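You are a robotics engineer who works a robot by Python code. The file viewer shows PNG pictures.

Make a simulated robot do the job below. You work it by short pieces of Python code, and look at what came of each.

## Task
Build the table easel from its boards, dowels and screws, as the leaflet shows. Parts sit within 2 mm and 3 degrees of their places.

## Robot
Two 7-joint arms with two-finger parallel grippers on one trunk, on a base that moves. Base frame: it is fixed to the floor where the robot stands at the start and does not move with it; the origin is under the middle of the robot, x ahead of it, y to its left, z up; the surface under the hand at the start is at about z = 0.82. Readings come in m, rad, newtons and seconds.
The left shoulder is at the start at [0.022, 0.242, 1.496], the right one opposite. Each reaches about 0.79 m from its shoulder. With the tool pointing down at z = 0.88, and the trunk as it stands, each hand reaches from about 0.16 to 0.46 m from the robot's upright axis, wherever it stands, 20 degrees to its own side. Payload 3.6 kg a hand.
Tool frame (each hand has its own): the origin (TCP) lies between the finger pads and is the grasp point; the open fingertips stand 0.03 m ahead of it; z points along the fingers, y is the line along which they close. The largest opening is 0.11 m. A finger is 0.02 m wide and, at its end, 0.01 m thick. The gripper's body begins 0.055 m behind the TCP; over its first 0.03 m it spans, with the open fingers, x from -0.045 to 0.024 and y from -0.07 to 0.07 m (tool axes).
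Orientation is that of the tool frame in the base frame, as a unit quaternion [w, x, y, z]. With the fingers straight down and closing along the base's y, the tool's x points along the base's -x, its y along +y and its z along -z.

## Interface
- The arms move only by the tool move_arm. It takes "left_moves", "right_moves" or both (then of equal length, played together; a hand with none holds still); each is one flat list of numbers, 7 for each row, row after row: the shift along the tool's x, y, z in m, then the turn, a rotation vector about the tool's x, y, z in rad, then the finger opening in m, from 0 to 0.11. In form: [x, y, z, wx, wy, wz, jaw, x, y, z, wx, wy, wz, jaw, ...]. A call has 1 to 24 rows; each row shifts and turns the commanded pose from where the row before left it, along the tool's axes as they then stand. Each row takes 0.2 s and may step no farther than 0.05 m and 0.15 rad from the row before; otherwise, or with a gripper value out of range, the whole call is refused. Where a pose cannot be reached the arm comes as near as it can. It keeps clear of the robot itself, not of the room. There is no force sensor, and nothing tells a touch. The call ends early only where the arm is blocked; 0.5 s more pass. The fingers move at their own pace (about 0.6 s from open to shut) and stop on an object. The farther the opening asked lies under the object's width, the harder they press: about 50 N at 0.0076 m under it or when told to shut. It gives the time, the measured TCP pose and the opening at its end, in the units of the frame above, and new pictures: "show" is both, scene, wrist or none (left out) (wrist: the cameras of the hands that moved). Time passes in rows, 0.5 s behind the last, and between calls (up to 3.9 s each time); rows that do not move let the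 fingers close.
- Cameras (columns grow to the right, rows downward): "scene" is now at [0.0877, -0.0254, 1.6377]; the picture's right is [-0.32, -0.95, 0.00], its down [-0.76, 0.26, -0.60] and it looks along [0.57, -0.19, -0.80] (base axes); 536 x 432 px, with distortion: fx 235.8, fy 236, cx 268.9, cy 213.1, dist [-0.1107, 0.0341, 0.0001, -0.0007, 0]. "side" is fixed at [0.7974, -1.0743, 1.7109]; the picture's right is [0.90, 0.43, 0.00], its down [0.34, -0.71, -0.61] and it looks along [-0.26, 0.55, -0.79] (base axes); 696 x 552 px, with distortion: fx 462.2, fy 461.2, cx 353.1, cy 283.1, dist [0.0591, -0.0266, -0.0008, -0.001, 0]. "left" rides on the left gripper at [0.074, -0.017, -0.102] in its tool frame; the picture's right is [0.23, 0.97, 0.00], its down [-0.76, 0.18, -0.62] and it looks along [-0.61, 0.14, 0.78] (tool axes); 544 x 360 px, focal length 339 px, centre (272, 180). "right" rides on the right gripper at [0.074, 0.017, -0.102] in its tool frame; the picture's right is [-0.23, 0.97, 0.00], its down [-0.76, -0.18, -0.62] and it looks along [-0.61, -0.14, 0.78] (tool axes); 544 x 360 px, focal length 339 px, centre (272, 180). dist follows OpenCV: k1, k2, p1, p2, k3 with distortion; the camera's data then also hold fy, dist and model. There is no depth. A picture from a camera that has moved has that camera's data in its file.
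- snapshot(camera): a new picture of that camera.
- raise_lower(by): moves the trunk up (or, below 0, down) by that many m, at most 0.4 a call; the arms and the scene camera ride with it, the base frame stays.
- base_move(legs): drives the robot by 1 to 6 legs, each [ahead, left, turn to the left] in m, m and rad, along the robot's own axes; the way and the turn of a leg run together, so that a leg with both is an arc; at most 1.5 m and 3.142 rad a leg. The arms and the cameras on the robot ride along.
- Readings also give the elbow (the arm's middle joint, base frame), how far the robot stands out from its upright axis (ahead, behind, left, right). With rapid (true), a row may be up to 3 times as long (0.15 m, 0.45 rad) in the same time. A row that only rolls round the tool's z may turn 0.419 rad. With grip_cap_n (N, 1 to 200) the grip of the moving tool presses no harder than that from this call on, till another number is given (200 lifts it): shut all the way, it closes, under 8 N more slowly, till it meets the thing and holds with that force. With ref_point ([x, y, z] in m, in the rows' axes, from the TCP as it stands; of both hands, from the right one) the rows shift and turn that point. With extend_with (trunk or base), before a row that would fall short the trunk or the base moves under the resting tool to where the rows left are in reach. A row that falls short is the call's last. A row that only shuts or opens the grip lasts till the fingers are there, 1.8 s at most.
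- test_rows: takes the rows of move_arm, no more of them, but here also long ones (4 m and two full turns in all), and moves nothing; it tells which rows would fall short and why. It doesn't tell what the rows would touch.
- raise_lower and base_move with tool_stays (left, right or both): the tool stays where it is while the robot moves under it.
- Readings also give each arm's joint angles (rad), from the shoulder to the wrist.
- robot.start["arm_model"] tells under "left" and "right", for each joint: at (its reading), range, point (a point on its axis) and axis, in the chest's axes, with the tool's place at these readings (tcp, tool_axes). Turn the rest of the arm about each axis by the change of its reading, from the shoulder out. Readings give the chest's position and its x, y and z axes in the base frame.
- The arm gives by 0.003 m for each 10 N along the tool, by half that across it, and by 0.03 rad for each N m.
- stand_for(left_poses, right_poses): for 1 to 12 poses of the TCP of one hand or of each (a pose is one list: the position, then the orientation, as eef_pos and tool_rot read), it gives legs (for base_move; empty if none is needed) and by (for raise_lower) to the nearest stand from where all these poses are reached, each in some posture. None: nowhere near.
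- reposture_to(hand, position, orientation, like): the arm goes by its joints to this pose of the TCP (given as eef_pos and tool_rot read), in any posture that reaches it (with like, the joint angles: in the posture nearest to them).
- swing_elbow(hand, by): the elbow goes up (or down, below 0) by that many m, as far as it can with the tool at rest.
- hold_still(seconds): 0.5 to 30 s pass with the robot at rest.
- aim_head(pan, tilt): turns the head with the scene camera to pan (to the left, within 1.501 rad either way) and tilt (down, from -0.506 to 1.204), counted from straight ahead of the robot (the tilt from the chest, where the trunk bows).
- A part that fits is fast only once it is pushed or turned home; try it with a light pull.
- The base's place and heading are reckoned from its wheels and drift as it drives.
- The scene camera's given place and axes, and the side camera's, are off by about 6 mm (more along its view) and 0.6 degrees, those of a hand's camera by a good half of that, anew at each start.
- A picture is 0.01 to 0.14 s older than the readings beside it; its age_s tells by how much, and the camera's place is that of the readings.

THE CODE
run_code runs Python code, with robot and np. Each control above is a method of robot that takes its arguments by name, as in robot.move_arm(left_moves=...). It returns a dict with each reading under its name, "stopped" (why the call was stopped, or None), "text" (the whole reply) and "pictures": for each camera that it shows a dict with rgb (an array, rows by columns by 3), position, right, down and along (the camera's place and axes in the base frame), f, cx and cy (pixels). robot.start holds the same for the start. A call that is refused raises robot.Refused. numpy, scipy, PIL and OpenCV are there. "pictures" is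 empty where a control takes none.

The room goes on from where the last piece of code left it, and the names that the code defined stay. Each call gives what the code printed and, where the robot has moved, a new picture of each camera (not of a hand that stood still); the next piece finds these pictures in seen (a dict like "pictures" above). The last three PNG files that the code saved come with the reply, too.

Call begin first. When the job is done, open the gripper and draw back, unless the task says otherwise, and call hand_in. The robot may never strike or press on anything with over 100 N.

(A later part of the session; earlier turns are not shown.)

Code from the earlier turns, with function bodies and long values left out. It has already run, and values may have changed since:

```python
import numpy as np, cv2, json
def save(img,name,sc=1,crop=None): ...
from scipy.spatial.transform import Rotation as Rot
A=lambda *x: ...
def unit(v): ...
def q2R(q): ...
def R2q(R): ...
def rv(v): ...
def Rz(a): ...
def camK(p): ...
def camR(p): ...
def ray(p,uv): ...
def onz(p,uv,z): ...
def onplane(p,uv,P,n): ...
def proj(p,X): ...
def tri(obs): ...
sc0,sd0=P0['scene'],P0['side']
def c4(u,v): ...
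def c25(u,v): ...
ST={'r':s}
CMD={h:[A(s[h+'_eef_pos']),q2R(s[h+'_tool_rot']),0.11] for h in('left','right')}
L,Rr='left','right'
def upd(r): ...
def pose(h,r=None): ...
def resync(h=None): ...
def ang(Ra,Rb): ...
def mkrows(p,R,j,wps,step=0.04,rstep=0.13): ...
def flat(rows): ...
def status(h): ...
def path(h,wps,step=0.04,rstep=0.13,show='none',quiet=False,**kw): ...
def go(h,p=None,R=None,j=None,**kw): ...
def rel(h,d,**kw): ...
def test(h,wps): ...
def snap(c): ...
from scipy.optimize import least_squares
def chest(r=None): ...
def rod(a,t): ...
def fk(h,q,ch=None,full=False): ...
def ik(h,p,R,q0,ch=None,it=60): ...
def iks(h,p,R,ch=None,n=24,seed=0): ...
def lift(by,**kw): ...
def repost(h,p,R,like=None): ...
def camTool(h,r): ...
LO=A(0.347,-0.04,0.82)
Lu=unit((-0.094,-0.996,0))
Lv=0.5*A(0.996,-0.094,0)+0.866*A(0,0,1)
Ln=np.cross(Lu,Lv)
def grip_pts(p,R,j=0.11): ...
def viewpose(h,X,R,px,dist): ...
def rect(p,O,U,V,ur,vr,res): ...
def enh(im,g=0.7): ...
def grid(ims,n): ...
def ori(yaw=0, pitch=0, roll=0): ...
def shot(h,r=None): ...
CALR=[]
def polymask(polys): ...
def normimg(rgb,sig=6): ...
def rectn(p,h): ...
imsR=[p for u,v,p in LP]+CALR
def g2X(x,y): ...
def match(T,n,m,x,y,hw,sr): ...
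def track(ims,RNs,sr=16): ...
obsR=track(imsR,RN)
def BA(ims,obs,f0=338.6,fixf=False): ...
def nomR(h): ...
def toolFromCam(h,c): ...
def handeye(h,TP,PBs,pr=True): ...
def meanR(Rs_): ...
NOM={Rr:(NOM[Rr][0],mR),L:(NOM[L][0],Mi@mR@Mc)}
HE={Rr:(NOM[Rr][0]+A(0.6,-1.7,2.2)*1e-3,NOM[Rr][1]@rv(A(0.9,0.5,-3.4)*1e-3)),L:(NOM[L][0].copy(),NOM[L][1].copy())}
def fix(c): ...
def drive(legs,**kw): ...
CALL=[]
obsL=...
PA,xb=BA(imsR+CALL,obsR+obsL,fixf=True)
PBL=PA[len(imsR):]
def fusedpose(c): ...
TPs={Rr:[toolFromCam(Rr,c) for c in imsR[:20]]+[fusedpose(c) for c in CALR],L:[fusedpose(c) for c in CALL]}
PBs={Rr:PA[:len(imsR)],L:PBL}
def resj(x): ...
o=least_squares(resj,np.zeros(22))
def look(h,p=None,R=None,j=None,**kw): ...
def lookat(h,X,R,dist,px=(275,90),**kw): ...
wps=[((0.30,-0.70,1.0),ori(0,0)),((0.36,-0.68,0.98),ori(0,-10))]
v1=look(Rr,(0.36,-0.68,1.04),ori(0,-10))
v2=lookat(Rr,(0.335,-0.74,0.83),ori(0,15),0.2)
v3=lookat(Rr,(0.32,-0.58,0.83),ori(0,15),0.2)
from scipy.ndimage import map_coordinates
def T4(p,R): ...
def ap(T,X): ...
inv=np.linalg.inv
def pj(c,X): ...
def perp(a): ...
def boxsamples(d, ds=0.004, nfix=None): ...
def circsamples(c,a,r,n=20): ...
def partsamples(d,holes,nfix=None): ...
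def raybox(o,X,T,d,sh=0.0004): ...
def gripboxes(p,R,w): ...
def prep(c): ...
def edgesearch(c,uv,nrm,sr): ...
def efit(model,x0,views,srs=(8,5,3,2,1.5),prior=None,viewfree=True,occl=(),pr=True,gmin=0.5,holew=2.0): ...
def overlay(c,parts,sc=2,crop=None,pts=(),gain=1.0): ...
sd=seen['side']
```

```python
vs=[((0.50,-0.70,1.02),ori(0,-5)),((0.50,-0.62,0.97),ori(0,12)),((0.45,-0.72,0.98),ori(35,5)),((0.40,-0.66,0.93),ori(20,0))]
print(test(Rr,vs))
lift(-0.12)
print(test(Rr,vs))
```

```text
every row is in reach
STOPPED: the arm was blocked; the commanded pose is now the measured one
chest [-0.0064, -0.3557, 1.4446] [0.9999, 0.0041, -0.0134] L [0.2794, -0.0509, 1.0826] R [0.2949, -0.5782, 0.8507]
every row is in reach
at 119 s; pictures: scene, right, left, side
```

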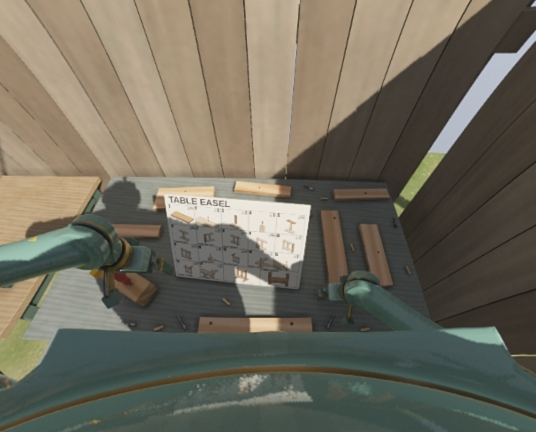

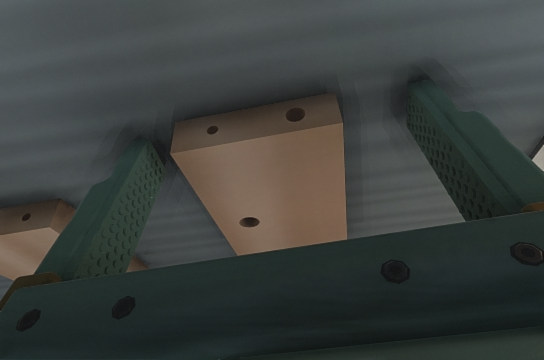

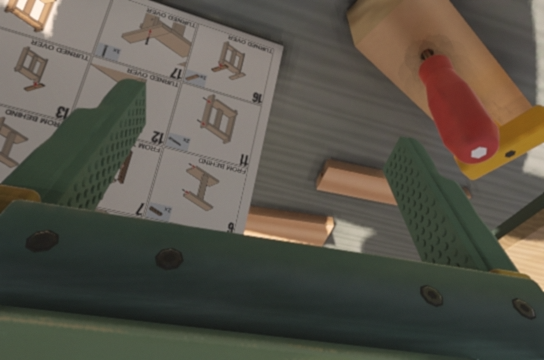

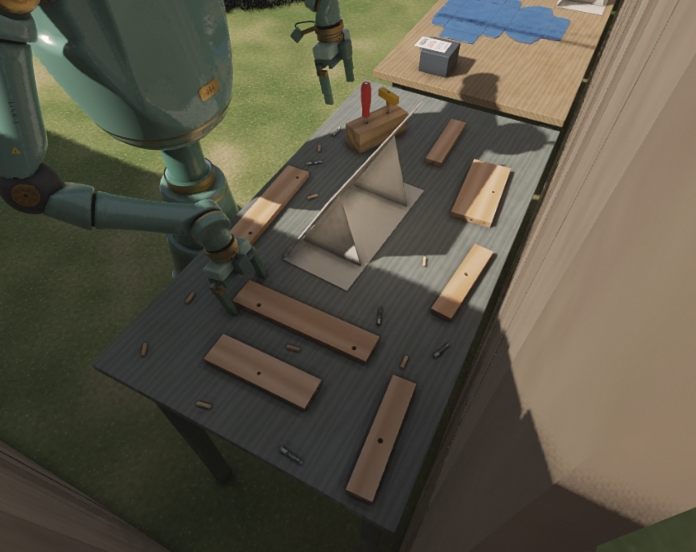

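```python
MISHAPS=['t=119: right fingertips touched the table when lowering the trunk (move stopped as blocked)']
rel(Rr,(0,0,0.10))
go(L,(0.28,-0.08,1.14),ori(0,10))
ZT=0.8205
# obstacles in the world frame; DR = world -> odometry shift
DR=A(0,0,0)
Lc=LO+Lu*0.21+Lv*0.155
hd=unit((0.55,0.83,0))
OBS={'leaflet':(T4(Lc,np.array([Lu,Lv,Ln]).T),A(0.43,0.32,0.012)),
     'stand':(T4(LO+Lu*0.21+A(0.13,-0.012,0.09),np.array([Lu,np.cross([0,0,1],Lu),[0,0,1]]).T),A(0.27,0.12,0.18)),
     'fence':(T4((0.95,0,1.2),np.eye(3)),A(0.2,4,2.4)),
     'fenceR':(T4((0,-1.28,1.2),Rz(-0.12)),A(4,0.2,2.4)),
     'holder':(T4((0.312,0.095,0.855),np.array([hd,np.cross([0,0,1],hd),[0,0,1]]).T),A(0.2,0.075,0.07)),
     'red':(T4((0.30,0.06,0.955),np.eye(3)),A(0.035,0.035,0.14)),
     'key':(T4((0.34,0.142,0.925),np.array([hd,np.cross([0,0,1],hd),[0,0,1]]).T),A(0.025,0.085,0.075)),
     'box':(T4((0.33,0.62,0.86),np.eye(3)),A(0.16,0.18,0.1))}
def sdbox(X,T,d):
    q=np.abs(ap(inv(T),X))-np.asarray(d)/2; return np.linalg.norm(np.maximum(q,0),axis=1)+np.minimum(q.max(1),0)
def gpts(h,j):
    sy=1 if h==Rr else -1
    P=[(x,s_*(j/2+d),z) for x in(-.01,.01) for s_ in(-1,1) for d,z in ((0,0.03),(0.01,0.03),(0,0.0),(0.017,0.0),(0,-0.03),(0.018,-0.03))]
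    P+=[(x,y,z) for x in(-.045,-0.01,.024) for y in(-.07,-0.035,0,0.035,.07) for z in(-.055,-.085)]
    P+=[(0.074+x,sy*0.017+y,-0.102+z) for x,z in((0.018,0.008),(-0.012,-0.012),(0.035,-0.015),(0.005,-0.035)) for y in(-.024,.024)]
    P+=[(0.045*np.cos(a),0.045*np.sin(a),z) for a in np.arange(8)*np.pi/4 for z in(-0.12,-0.16,-0.2,-0.235)]
    return np.array(P)
EXTRA={}
def clear(X,skip=(),rad=0):
    out={'table':float(sdbox(X-DR,T4((0.47,0.5,ZT-0.02),np.eye(3)),(0.69,2.8,0.04)).min())}
    for k,(T,d) in OBS.items(): out[k]=float(sdbox(X-DR,T,d).min())
    for k,(T,d) in EXTRA.items(): out[k]=float(sdbox(X,T,d).min())
    return {k:v-rad for k,v in out.items() if k not in skip}
HELD={L:None,Rr:None}   # points of a held thing, tool frame
def chk(h,poses,skip=(),tol=0.004):
    worst={}
    for p,R,j in poses:
        X=gpts(h,j)
        cl=clear(p+X@R.T,skip)
        if HELD[h] is not None:
            for k,v in clear(p+HELD[h]@R.T,tuple(skip)+('table',)).items(): cl[k]=min(cl[k],v)
        for k,v in cl.items(): worst[k]=min(worst.get(k,9),v)
    bad={k:round(v,4) for k,v in worst.items() if v<(0.0002 if k=='table' else tol)}
    return bad,worst
_path0=path
def path(h,wps,step=0.04,rstep=0.13,skip=(),**kw):
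    _,poses=mkrows(*CMD[h],wps,0.015,0.08)
    bad,w=chk(h,poses,skip)
    if bad: raise RuntimeError('clearance %s'%bad)
    return _path0(h,wps,step,rstep,**kw)
_lift0=lift
def lift(by,**kw):
    st=kw.get('tool_stays')
    for h in(L,Rr):
        if st in(h,'both'): continue
        p,R,j=CMD[h]; bad,w=chk(h,[(p+A(0,0,t),R,j) for t in np.linspace(by/8,by,8)],tol=0.02)
        if by<0 and w['table']<0.04: bad['table']=w['table']
        if bad: raise RuntimeError('lift clearance %s %s'%(h,bad))
    return _lift0(by,**kw)
VW=[v1,v2,v3]+[look(Rr,p,R) for p,R in vs]
def railmodel(x):
    x=np.asarray(x)*1e-3; Ln_,W,Th=x[4:7]
    hs=[((0,x[7],Th/2),(0,0,1),x[8])]
    for sx in(-1,1): hs+=[((sx*Ln_/2,x[9],0),(sx,0,0),x[8]),((sx*Ln_/2,x[10],0),(sx,0,0),x[11])]
    return [(T4((x[0],x[1],x[2]-Th/2),Rz(x[3])),(Ln_,W,Th),hs)]
xr=efit(railmodel,[443.5,-736,838.5,-10,244,68,18,-12.5,4.2,-19,16,2.5],VW)
def upmodel(x):
    x=np.asarray(x)*1e-3; Ln_,W,Th=x[4:7]
    hs=[((x[7],x[9],Th/2),(0,0,1),x[10]),((x[8],x[9],Th/2),(0,0,1),x[10]),((-Ln_/2,x[11],0),(-1,0,0),x[12]),((-Ln_/2,x[13],0),(-1,0,0),x[14])]
    return [(T4((x[0],x[1],x[2]-Th/2),Rz(x[3])),(Ln_,W,Th),hs)]
xu=efit(upmodel,[460,-590,838.5,-27,342,68,18,-111,141,-16,5.5,16,4.2,-17,2.5],VW)
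save(grid([overlay(c,railmodel(xr)+upmodel(xu),1.3,(0,0,544,280)) for c in VW[1:]],2),'a.png')
```

```text
right t 119.7 p [ 0.2947 -0.5768  0.9508] err mm [-0.2  1.4  0.1] rot deg [0. 0. 0.] w 0.1099 q [-0.04  0.6  -0.63  1.94  0.73 -1.58  1.22]
left t 120.6 p [ 0.2813 -0.079   1.1377] err mm [ 1.3  1.  -2.3] rot deg [ 0.  -0.1 -0. ] w 0.1101 q [ 0.7   1.23 -1.12  2.43  1.47 -1.74  1.69]
fit n 792 med px 0.09 in 0.94 x [ 443.42 -737.98  838.58  -18.79  243.89   68.21   17.66  -10.9     3.71  -16.95   16.97    2.24] sd [0.34 0.23 0.46 1.33 0.52 0.19 0.32 0.15 0.08 0.22 0.2  0.11]
fit n 853 med px 0.1 in 0.97 x [ 459.31 -589.95  838.75  -27.92  341.54   68.23   17.64 -109.75  134.73  -16.91    5.12   16.93    3.72  -16.95    2.21] sd [0.42 0.24 0.48 1.01 0.69 0.18 0.4  0.36 0.35 0.13 0.08 0.23 0.16 0.25 0.16]
at 128 s; pictures: scene, right, left, side, a.png
```

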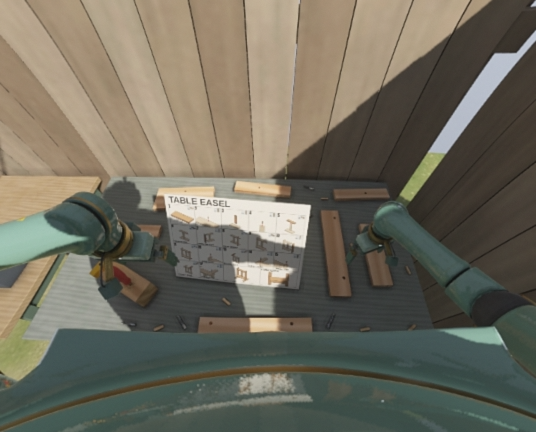

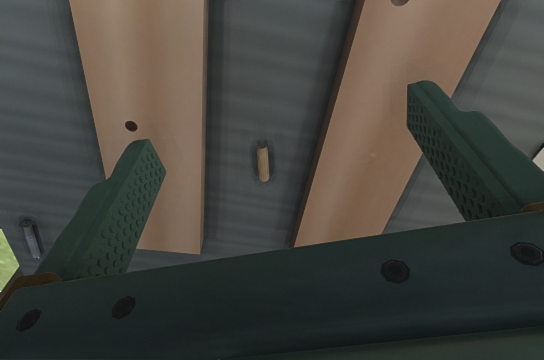

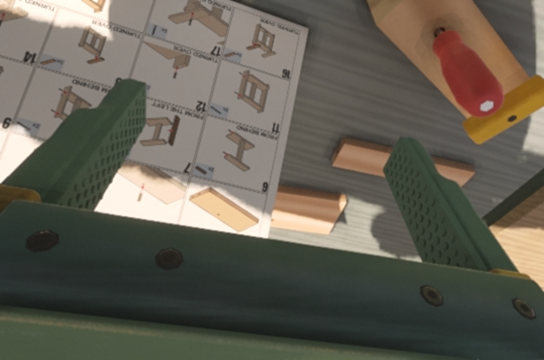

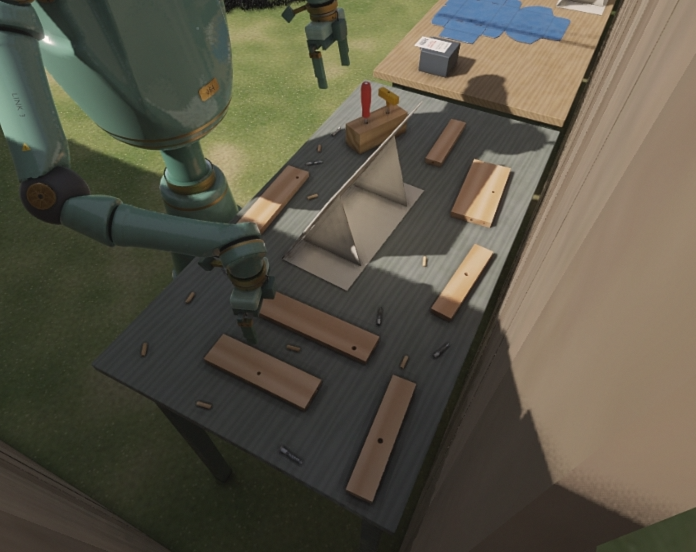

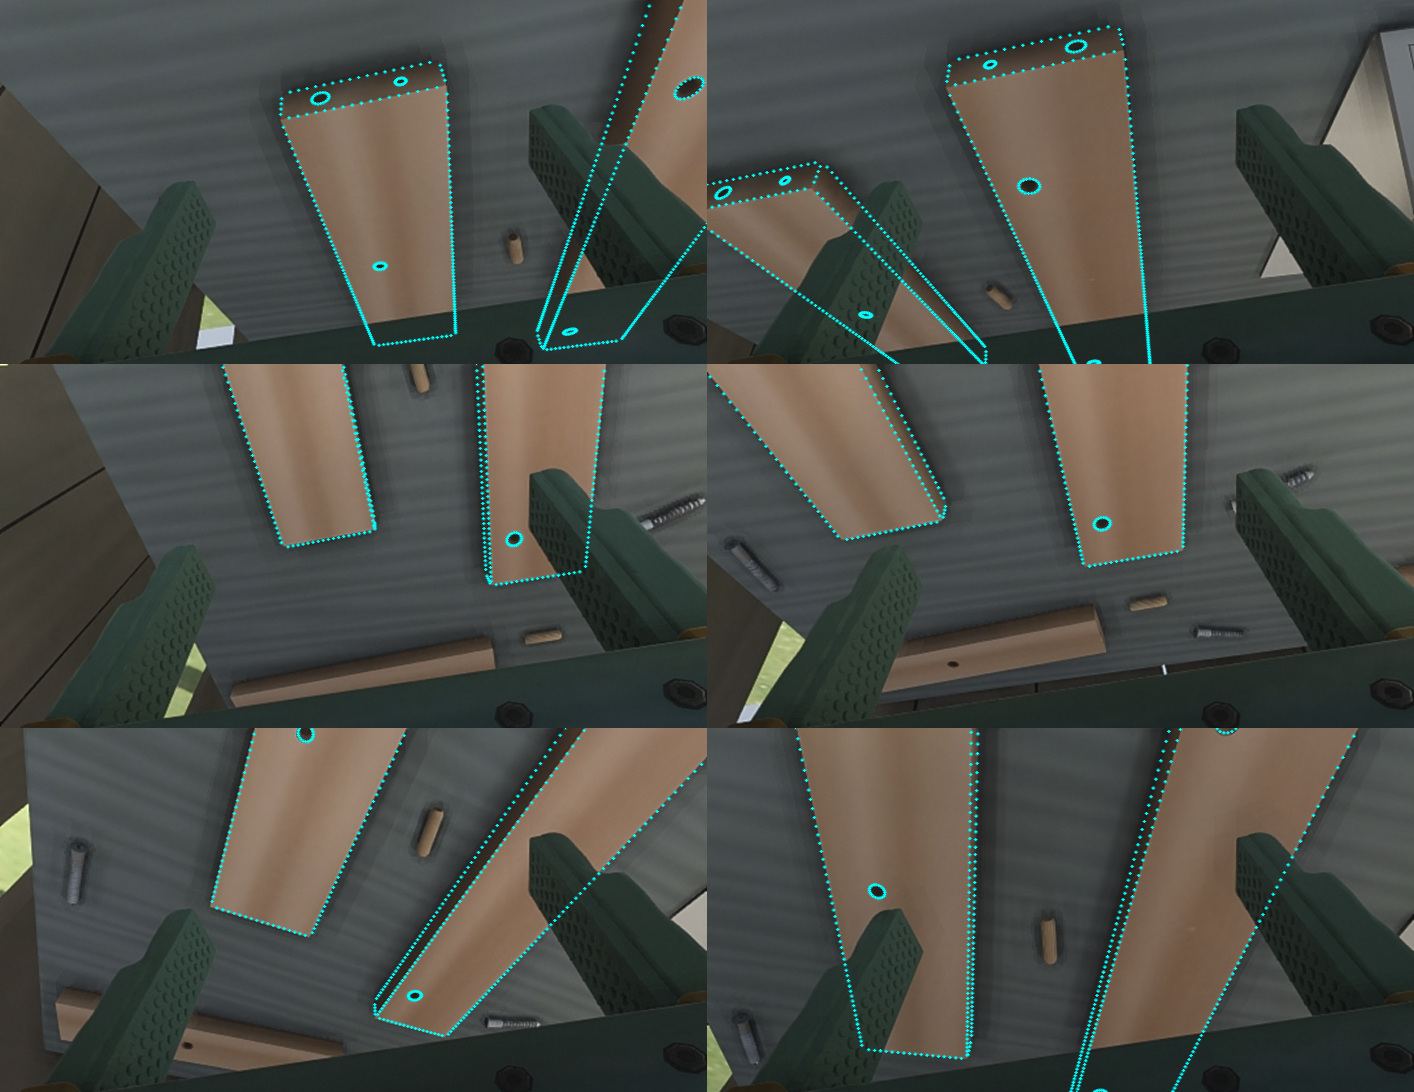

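```python
DR=A(-0.002,0.006,0)
sd=seen['side']
print([onz(sd,c25(*u),0.838) for u in [(518,264),(572,281),(408,477),(351,458)]], [onz(sd,c25(*u),0.825) for u in[(358,512),(378,543)]])
go(Rr,(0.30,-0.62,0.97),ori(40,0),quiet=True)
w1=lookat(Rr,(0.2,-0.47,0.83),ori(75,12),0.22)
w2=lookat(Rr,(0.21,-0.52,0.83),ori(60,0),0.19)
go(Rr,(0.25,-0.45,1.0),ori(60,5),quiet=True)
w3=lookat(Rr,(0.22,-0.25,0.83),ori(70,10),0.28)
save(grid([w1['rgb'][:270],w2['rgb'][:270],w3['rgb'][:270]],1),'a.png',2)
```

```text
[array([ 0.1405, -0.152 ,  0.838 ]), array([ 0.2128, -0.1514,  0.838 ]), array([ 0.2123, -0.4912,  0.838 ]), array([ 0.146 , -0.4944,  0.838 ])] [array([ 0.1853, -0.5431,  0.825 ]), array([ 0.2258, -0.5675,  0.825 ])]
at 136 s; pictures: scene, right, side, a.png
```

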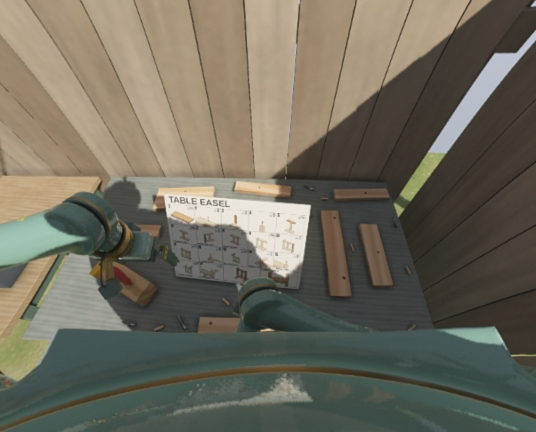

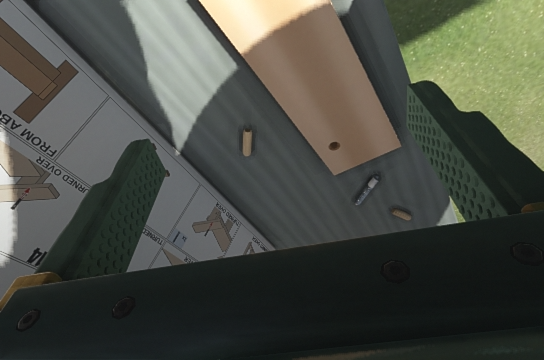

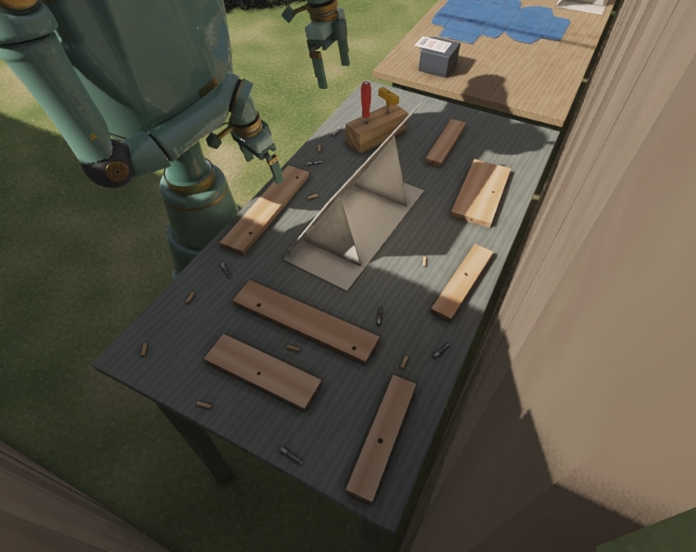

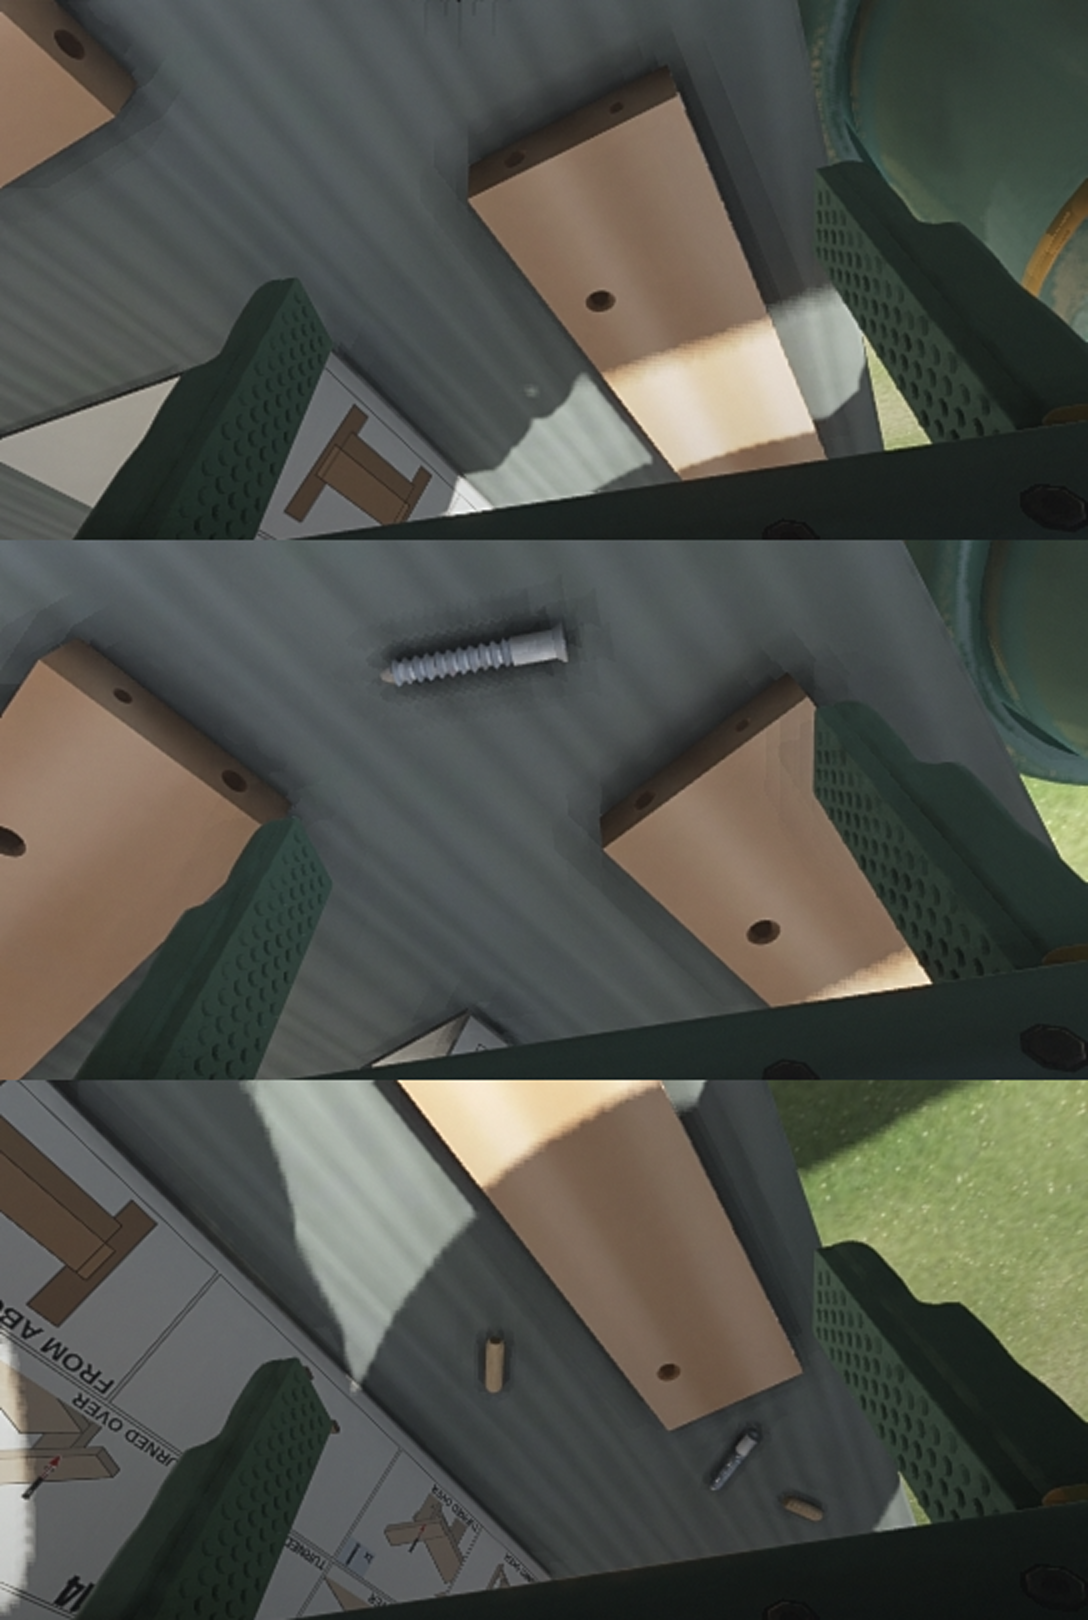

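```python
sd=seen['side']
go(Rr,(0.24,-0.50,1.05),ori(40,0),quiet=True)
go(Rr,(0.24,-0.62,1.10),ori(0,10),quiet=True)
go(L,(0.28,-0.08,1.15),ori(0,10),quiet=True)
b=ST['r']['robot x, y, heading']
drive([[0.005,0.08-b[1],-b[2]]])
DR=A(0,0,0)
m1=look(L,(0.40,0.22,1.10),ori(0,-5))
m2=look(L,(0.50,0.16,1.02),ori(-10,-8))
m3=look(L,(0.42,0.27,1.0),ori(-70,0))
save(grid([m1['rgb'][:270],m2['rgb'][:270],m3['rgb'][:270]],1),'a.png',2)
```

```text
base [-0.0093, 0.0716, 0.002] L [0.2833, 0.3488, 1.1492] R [0.243, -0.1924, 1.102]
at 150 s; pictures: scene, right, left, side, a.png
```

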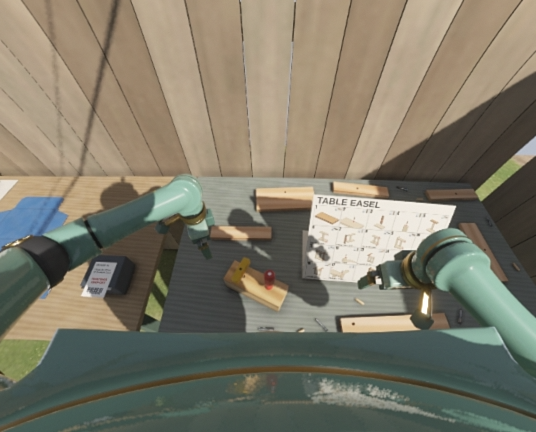

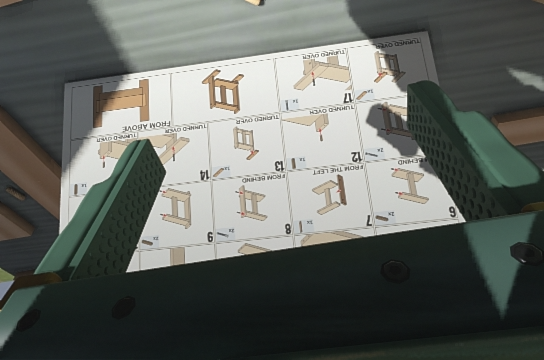

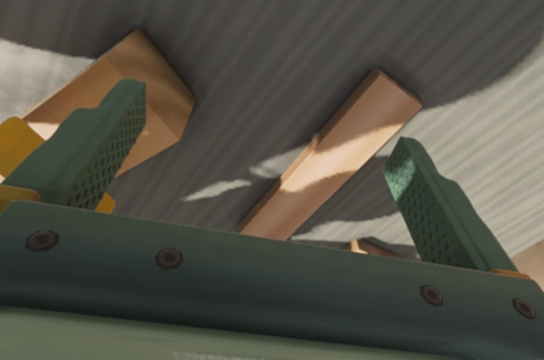

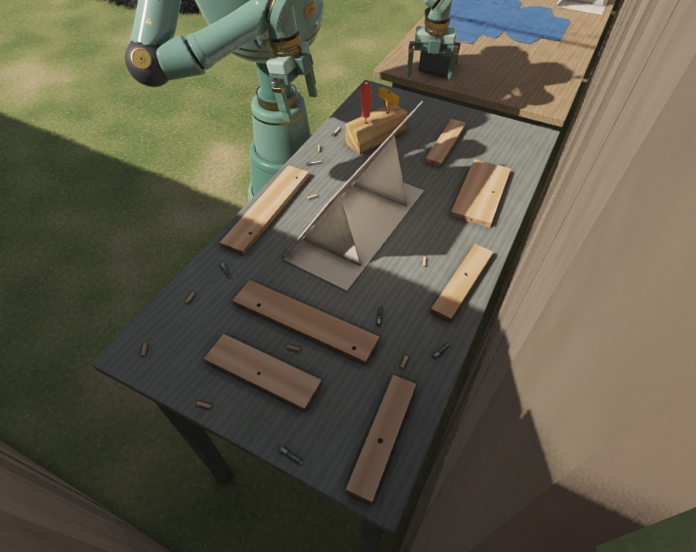

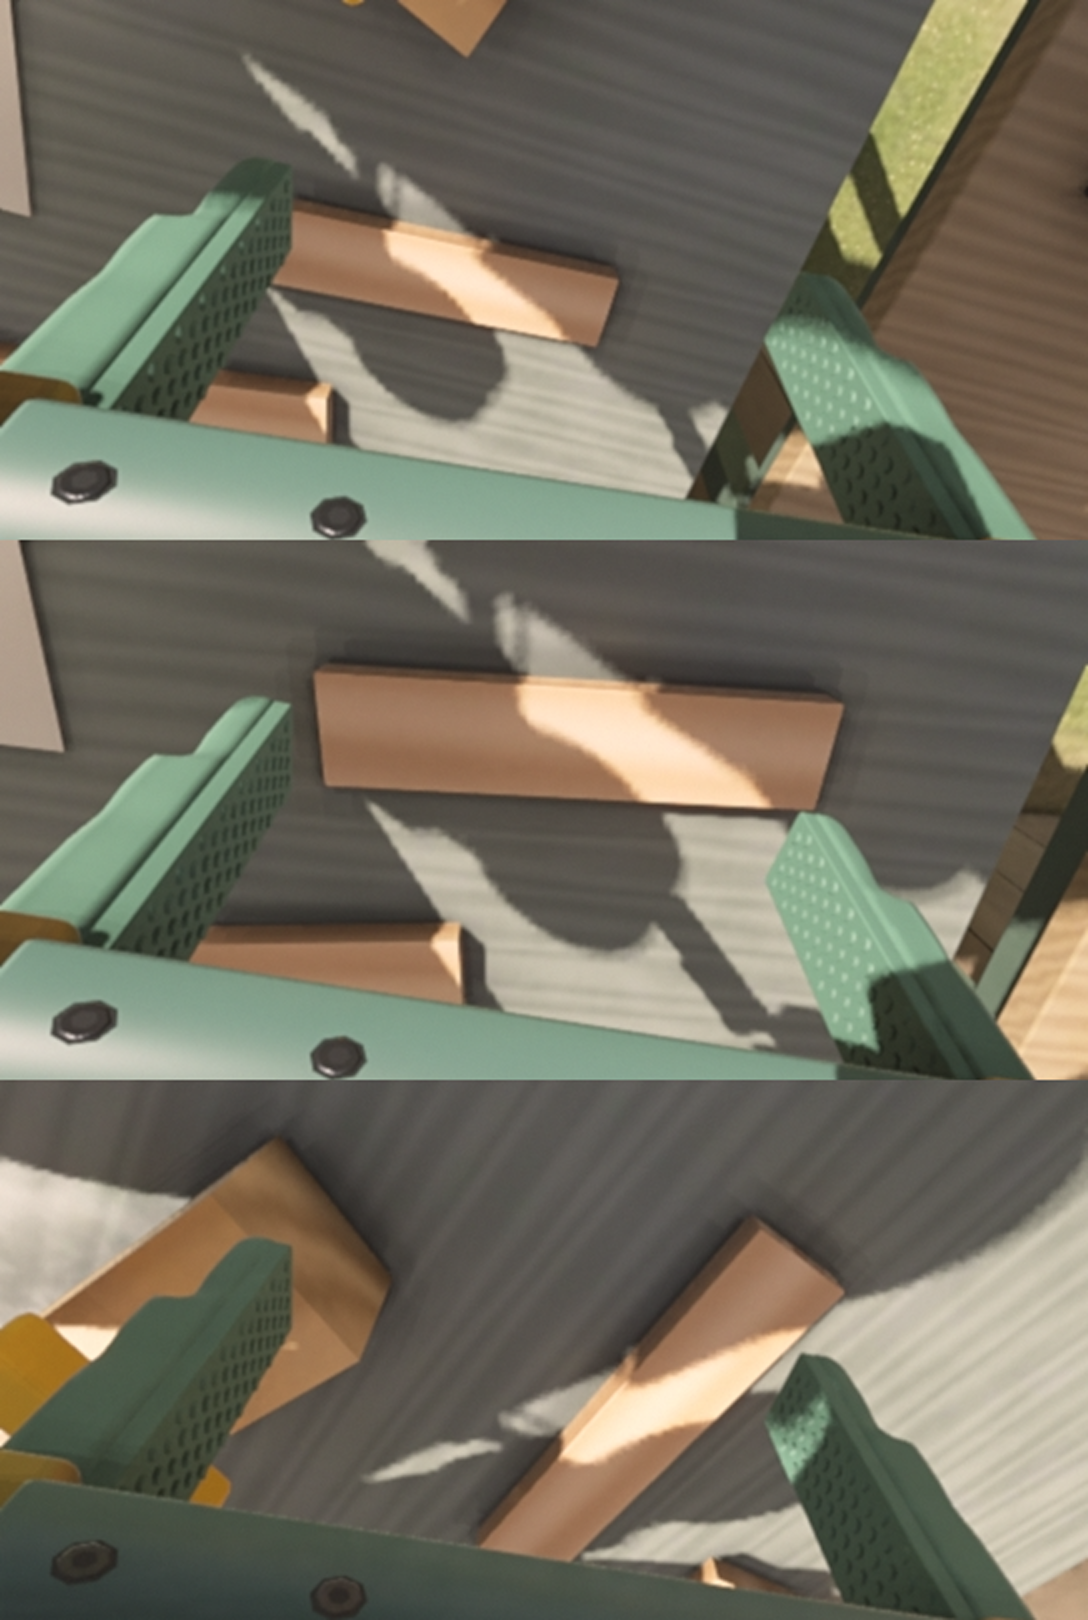

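```python
cs=[onz(m2,u,0.8385) for u in [(157,66),(421,82),(407,135),(162,123)]]; print(cs)
def boxmodel(x):
    x=np.asarray(x)*1e-3; return [(T4((x[0],x[1],x[2]-x[6]/2),Rz(x[3])),x[4:7],[])]
def init4(cs,th=18):
    c=np.mean(cs,0); a=(cs[1]-cs[0]+cs[2]-cs[3])/2; b=(cs[3]-cs[0]+cs[2]-cs[1])/2
    return [c[0]*1e3,c[1]*1e3,c[2]*1e3,np.arctan2(a[1],a[0])*1e3,np.linalg.norm(a)*1e3,np.linalg.norm(b)*1e3,th]
xm=efit(boxmodel,init4(cs),[m1,m2,m3])
print('holder corner',tri([(m1,(234,28)),(m3,(180,140))]),[onz(m3,u,ZT) for u in[(138,30),(196,101)]])
print('table left edge',[onz(m1,u,ZT) for u in [(467,0),(343,249)]])
go(L,(0.36,0.22,1.10),ori(-20,-5),quiet=True)
k1=look(L,(0.34,0.10,1.12),ori(0,-15))
k2=look(L,(0.31,0.17,1.09),ori(-70,-5))
k3=look(L,(0.27,0.16,1.06),ori(-35,10))
save(grid([k1['rgb'][:270],k2['rgb'][:270],k3['rgb'][:270]],1),'a.png',2)
```

```text
[array([0.503 , 0.069 , 0.8385]), array([0.5056, 0.2949, 0.8385]), array([0.5553, 0.2954, 0.8385]), array([0.5531, 0.0677, 0.8385])]
fit n 494 med px 0.11 in 0.97 x [ 528.87  181.77  839.25 1558.71  227.06   50.09   16.72] sd [0.88 0.46 1.82 1.69 1.43 0.37 0.61]
holder corner (array([0.3923, 0.1884, 0.8925]), [0.0004, 0.0004]) [array([0.3295, 0.2149, 0.8205]), array([0.3935, 0.1847, 0.8205])]
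table left edge [array([0.3257, 0.4146, 0.8205]), array([0.6908, 0.4091, 0.8205])]
at 159 s; pictures: scene, left, side, a.png
```

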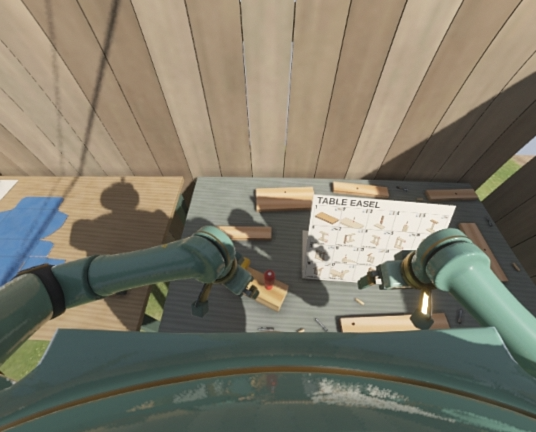

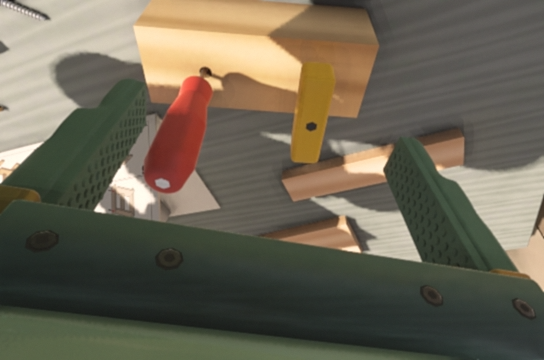

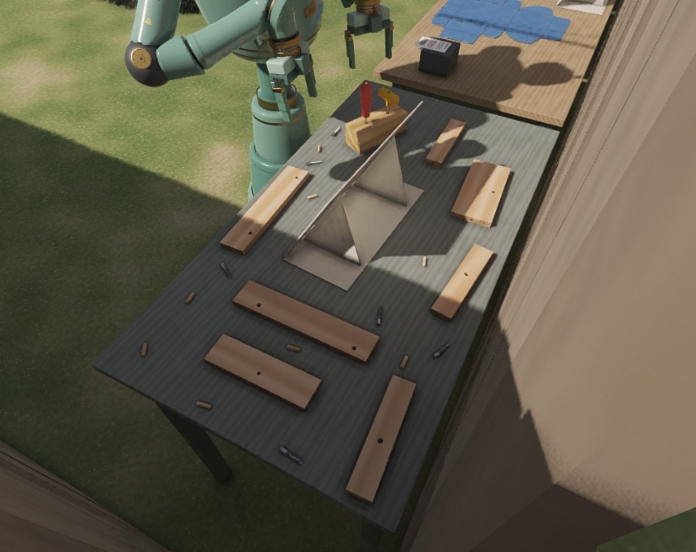

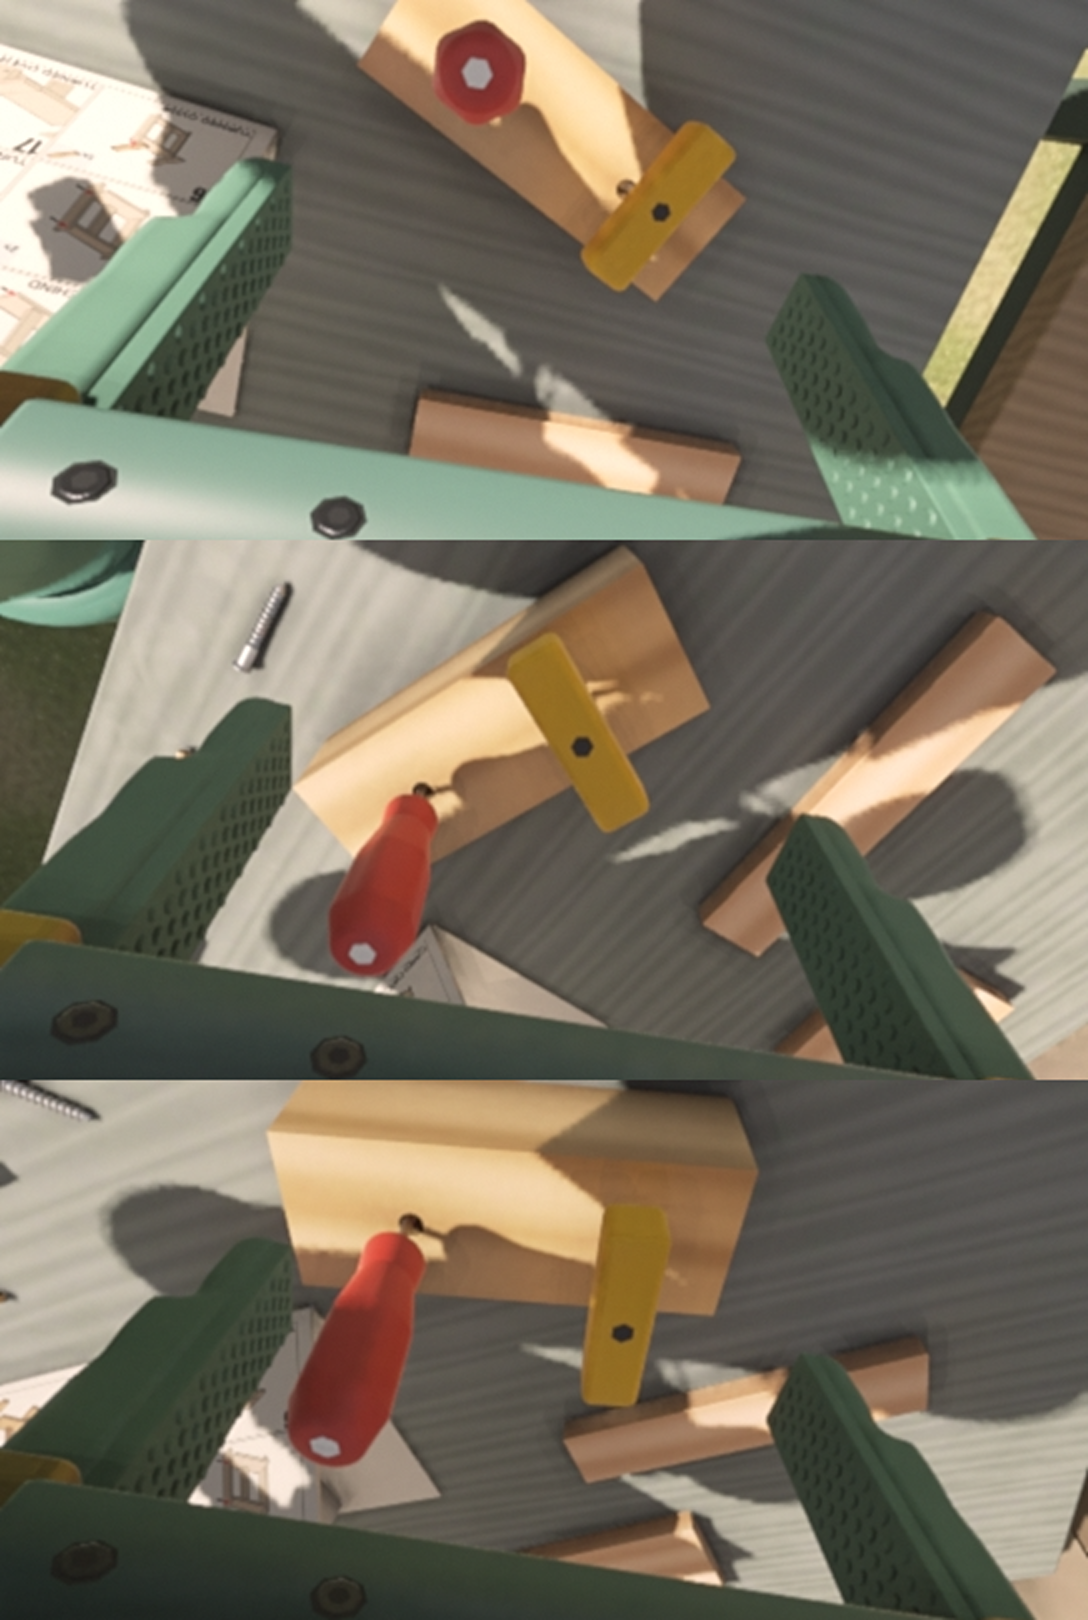

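```python
cs=[onz(k3,u,0.8905) for u in [(134,26),(379,45),(358,117),(151,102)]]
cs=[cs[0],cs[1],cs[2],cs[3]]
xh=efit(boxmodel,init4(cs,70),[k1,k2,k3,m3])
RED,e=tri([(k1,(238.5,36.5)),(k2,(181,206.5)),(k3,(162.5,183.5))]); print('red',RED,e)
KEY,e=tri([(k1,(330,106)),(k2,(291,103)),(k3,(311.5,126.5))]); print('key',KEY,e)
print('key hole',onz(k1,(312.5,94),0.8905),'red hole',onz(k3,(205.5,71.5),0.8905))
print('handle',[onz(k1,u,KEY[2]) for u in [(360,69),(302,138)]])
print('stand corners',onz(k1,(138,64),ZT),onz(k1,(117,207),ZT), onz(k3,(220,208),ZT))
save(np.hstack([cv2.resize(k1['rgb'][6:66,208:268],None,fx=8,fy=8,interpolation=cv2.INTER_CUBIC),cv2.resize(k1['rgb'][76:136,300:360],None,fx=8,fy=8,interpolation=cv2.INTER_CUBIC)]),'a.png')
print(np.linalg.norm(k1['position']-RED)/338.6*1000,np.linalg.norm(k1['position']-KEY)/338.6*1000)
```

```text
fit n 509 med px 0.1 in 0.97 x [ 319.4   117.66  891.72 1117.21  189.84   70.2    69.62] sd [0.28 0.38 0.74 1.9  0.53 0.26 0.84]
red [0.2986 0.0752 1.0172] [0.0008, 0.0005, 0.0003]
key [0.336  0.1584 0.9569] [0.001, 0.0004, 0.0006]
key hole [0.3369 0.1547 0.8905] red hole [0.301  0.0795 0.8905]
handle [array([0.3015, 0.1732, 0.9569]), array([0.3669, 0.1415, 0.9569])]
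stand corners [ 0.355  -0.0371  0.8205] [ 0.5466 -0.052   0.8205] [ 0.5519 -0.0554  0.8205]
0.654438627651233 0.8721978945886134
at 159 s; pictures: a.png
```

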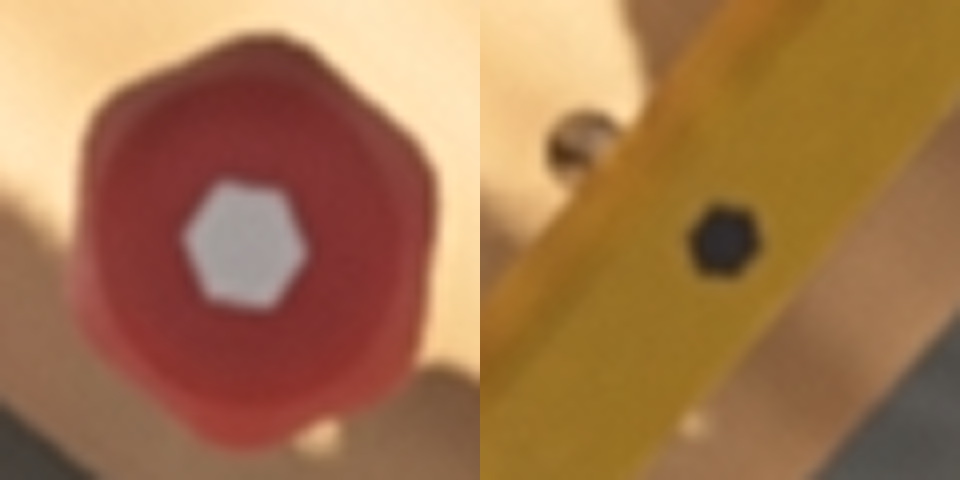

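```python
XH=xh.copy(); HOLD=boxmodel(XH)[0]
OBS['holder']=(HOLD[0],A(HOLD[1])+0.002)
OBS['red']=(T4((RED[0],RED[1]+0.001,0.955),np.eye(3)),A(0.034,0.034,0.126))
OBS['key']=(T4((KEY[0],KEY[1],0.924),Rz(XH[3]*1e-3)),A(0.022,0.08,0.068))
OBS['leaflet']=(T4(Lc+A(0.006,0.001,0),np.array([Lu,Lv,Ln]).T),A(0.43,0.32,0.012))
bx=[onz(sd0,u,0.9) for u in[(421,41),(447,52),(459,41),(433,37)]]; print('box top',bx)
print('axis px',proj(sd0,[(-0.012,-0.357,z) for z in(1.0,1.05,1.1,1.15,1.2)]))
def armpts(h,q,ch=None):
    p,R,pts,ax=fk(h,q,ch,True); t=np.linspace(0,1,7)[:,None]
    return np.vstack([pts[2]+(pts[3]-pts[2])*t,pts[3]+(pts[5]-pts[3])*t])
def armchk(h,poses,q=None,ch=None):
    q=np.array(ST['r'][h+'_joint angles'] if q is None else q); worst={}; okall=True
    for p,R,j in poses:
        q,ok=ik(h,p,R,q,ch,it=15); okall&=ok
        for k,v in clear(armpts(h,q,ch),rad=0.05).items(): worst[k]=min(worst.get(k,9),v)
    return worst,q,okall
def plan(h,wps,skip=()):
    _,poses=mkrows(*CMD[h],wps,0.02,0.1); bad,w=chk(h,poses,skip); wa,q,ok=armchk(h,poses)
    print('hand',{k:round(v,3) for k,v in w.items() if v<0.03},'arm',{k:round(v,3) for k,v in wa.items() if v<0.06},'q',q.round(2),ok,'|',test(h,wps))
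_path1=path
def path(h,wps,step=0.04,rstep=0.13,skip=(),armtol=0.01,check=True,**kw):
    if check:
        _,poses=mkrows(*CMD[h],wps,0.03,0.15)
        if len(poses)>1:
            wa,q,ok=armchk(h,poses); bad={k:round(v,3) for k,v in wa.items() if v<armtol and k not in skip}
            if bad: raise RuntimeError('arm clearance %s'%bad)
            tx=test(h,wps)
            if 'every row' not in tx: raise RuntimeError(tx)
    return _path1(h,wps,step,rstep,skip,**kw)
def trunk(z,stay='both'):
    by=z-ST['r']['chest position'][2]
    old={h:list(CMD[h]) for h in(L,Rr)}
    r=lift(by,tool_stays=stay) if stay else lift(by)
    return r
go(L,(0.40,0.27,1.08),ori(-40,0),quiet=True)
go(Rr,(0.30,-0.28,1.10),ori(0,25),quiet=True)
trunk(1.27)
MAST=(0.2265,0.050,0.018)
Rg=ori(np.degrees(xm[3]*1e-3)-180,0); pm=A(xm[0],xm[1],0)*1e-3
plan(L,[(pm+A(0,0.0,0.95),Rg),(pm+A(0,0,ZT+0.033),Rg,0.075)])
```

```text
box top [array([0.2682, 0.6064, 0.9   ]), array([0.3799, 0.5694, 0.9   ]), array([0.3933, 0.6639, 0.9   ]), array([0.2974, 0.6533, 0.9   ])]
axis px [[184.9631 142.4201]
 [178.8014 124.6205]
 [172.1559 105.454 ]
 [164.9704  84.7565]
 [157.1815  62.34  ]]
chest [0.0036, 0.0714, 1.3725] [0.9995, 0.0032, -0.0326] L [0.4015, 0.2693, 1.0793] R [0.3009, -0.2806, 1.1013]
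hand {'table': 0.003} arm {} q [ 1.01 -0.2  -1.08  0.05  1.22 -1.19 -0.97] False | left hand would fall short: row 2 (row 2: the arm is stretched; short by 0.026 m and 0.0 rad; the last pose is in reach with the trunk moved by -0.1 m; with extend_with the robot looks for a place from which the rows are in reach)
at 163 s; pictures: scene, right, left, side
```

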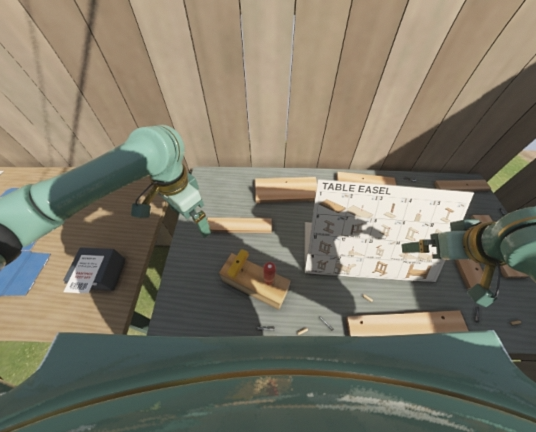

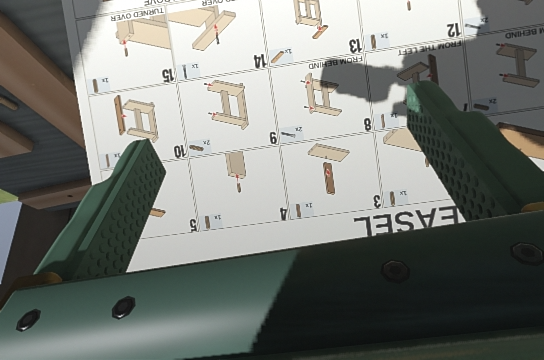

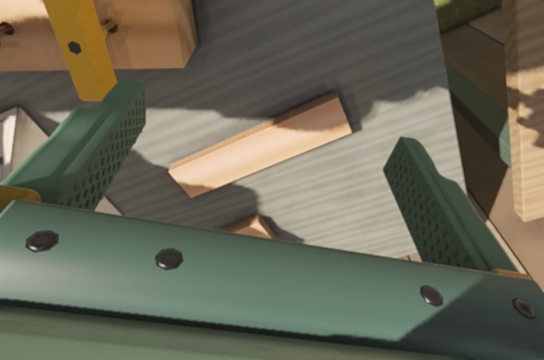

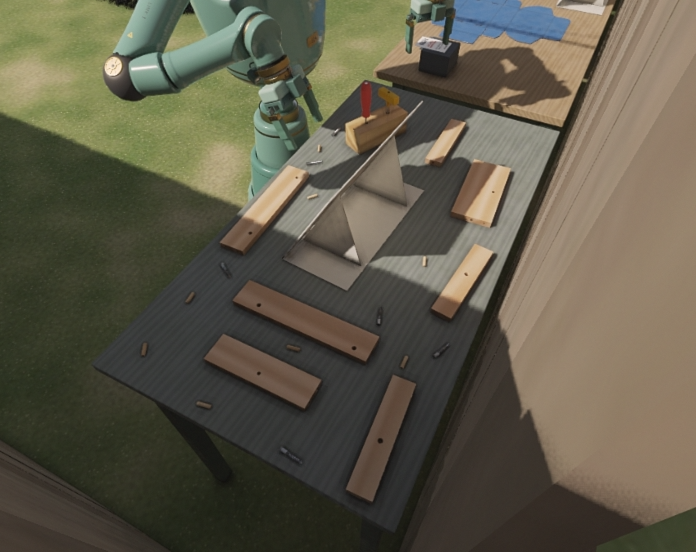

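```python
r=lift(-0.05,tool_stays='both'); print(r['text'])
```

```text
chest [0.005, 0.0708, 1.3648] [0.9994, 0.0032, -0.0353] L [0.4017, 0.2692, 1.0792] R [0.3016, -0.2804, 1.1004]
time: 164.0
left_eef_pos: [0.4017, 0.2692, 1.0792]
left_tool_rot: [0.002, 0.343, 0.939, 0.0]
left_width: 0.1101
left_joint angles: [1.025, 0.745, -1.148, 1.929, 1.906, -2.121, 1.089]
left_elbow: [0.235, 0.5061, 1.2389]
right_eef_pos: [0.3016, -0.2804, 1.1004]
right_tool_rot: [0.215, -0.001, 0.977, 0.0]
right_width: 0.1099
right_joint angles: [-0.353, 0.942, 0.253, 2.512, 1.403, -1.892, 1.21]
right_elbow: [-0.0136, -0.4268, 1.1919]
right hand out of reach, approached as far as the arm can: row 1
trunk travel left (down, up): [-0.479, 0.284]
robot x, y, heading: [-0.0093, 0.0714, 0.002]
stands out: [0.464, 0.274, 0.506, 0.578]
chest position: [0.005, 0.0708, 1.3648]
chest axes: [[0.9994, 0.0032, -0.0353], [-0.0032, 1.0, 0.0001], [0.0353, 0.0, 0.9994]]
head pan, tilt: [0.002, 0.951]
at 164 s; pictures: scene, side
```

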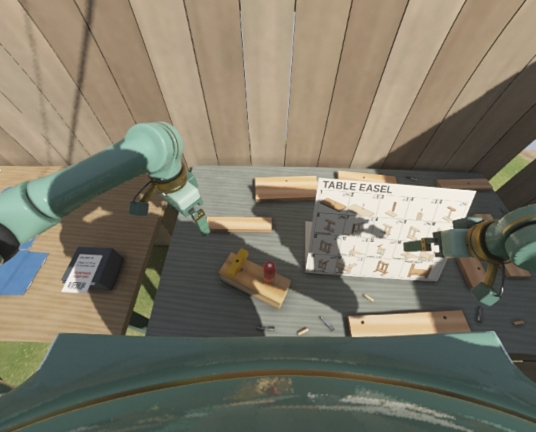

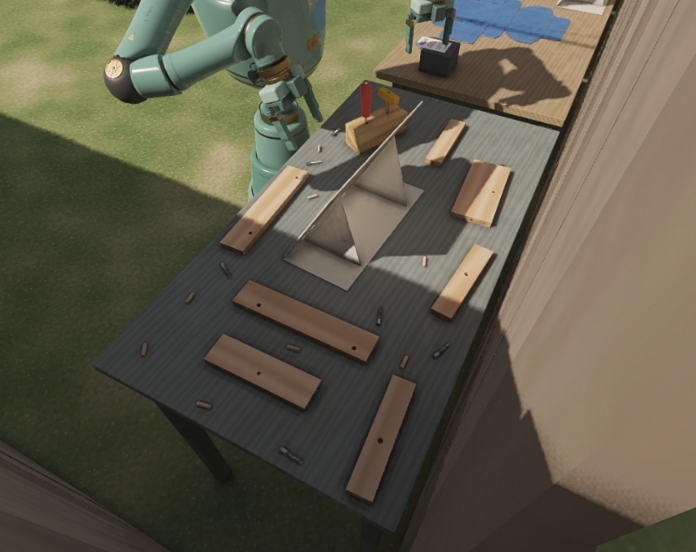

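```python
go(Rr,(0.28,-0.44,1.0),ori(0,0))
trunk(1.27)
plan(L,[(pm+A(0,0.0,0.95),Rg),(pm+A(0,0,ZT+0.033),Rg,0.075)])
g1=look(L,pm+A(0,0.06,0.97),Rg)
def partmodel(d,holes,ztop=None):
    def m(x):
        x=np.asarray(x)*1e-3; return [(T4((x[0],x[1],(ZT+d[2]/2 if ztop is None else ztop-d[2]/2)+x[3]),Rz(x[2])),d,holes)]
    return m
mm=partmodel(MAST,[])
x=efit(mm,[xm[0],xm[1],xm[3],0],[g1],prior=[20,20,50,0.5])
save(overlay(g1,mm(x),2,(0,0,544,280)),'a.png')
```

```text
right t 165.5 p [ 0.2794 -0.439   0.9998] err mm [-0.6  1.  -0.2] rot deg [0.23 0.11 0.  ] w 0.1099 q [-0.37  1.02  0.28  1.84  1.64 -1.88  0.69]
chest [0.0216, 0.0735, 1.2711] [0.9966, 0.0032, -0.0826] L [0.4015, 0.269, 1.0794] R [0.2792, -0.4393, 0.9999]
hand {'table': 0.003} arm {} q [ 0.94  0.15 -0.96  1.    1.33 -1.84 -0.36] True | every row is in reach
fit n 93 med px 0.1 in 1.0 x [ 529.63  181.76 1558.74    0.05] sd [ 0.31 20.    2.9   0.49]
at 170 s; pictures: scene, right, left, side, a.png
```

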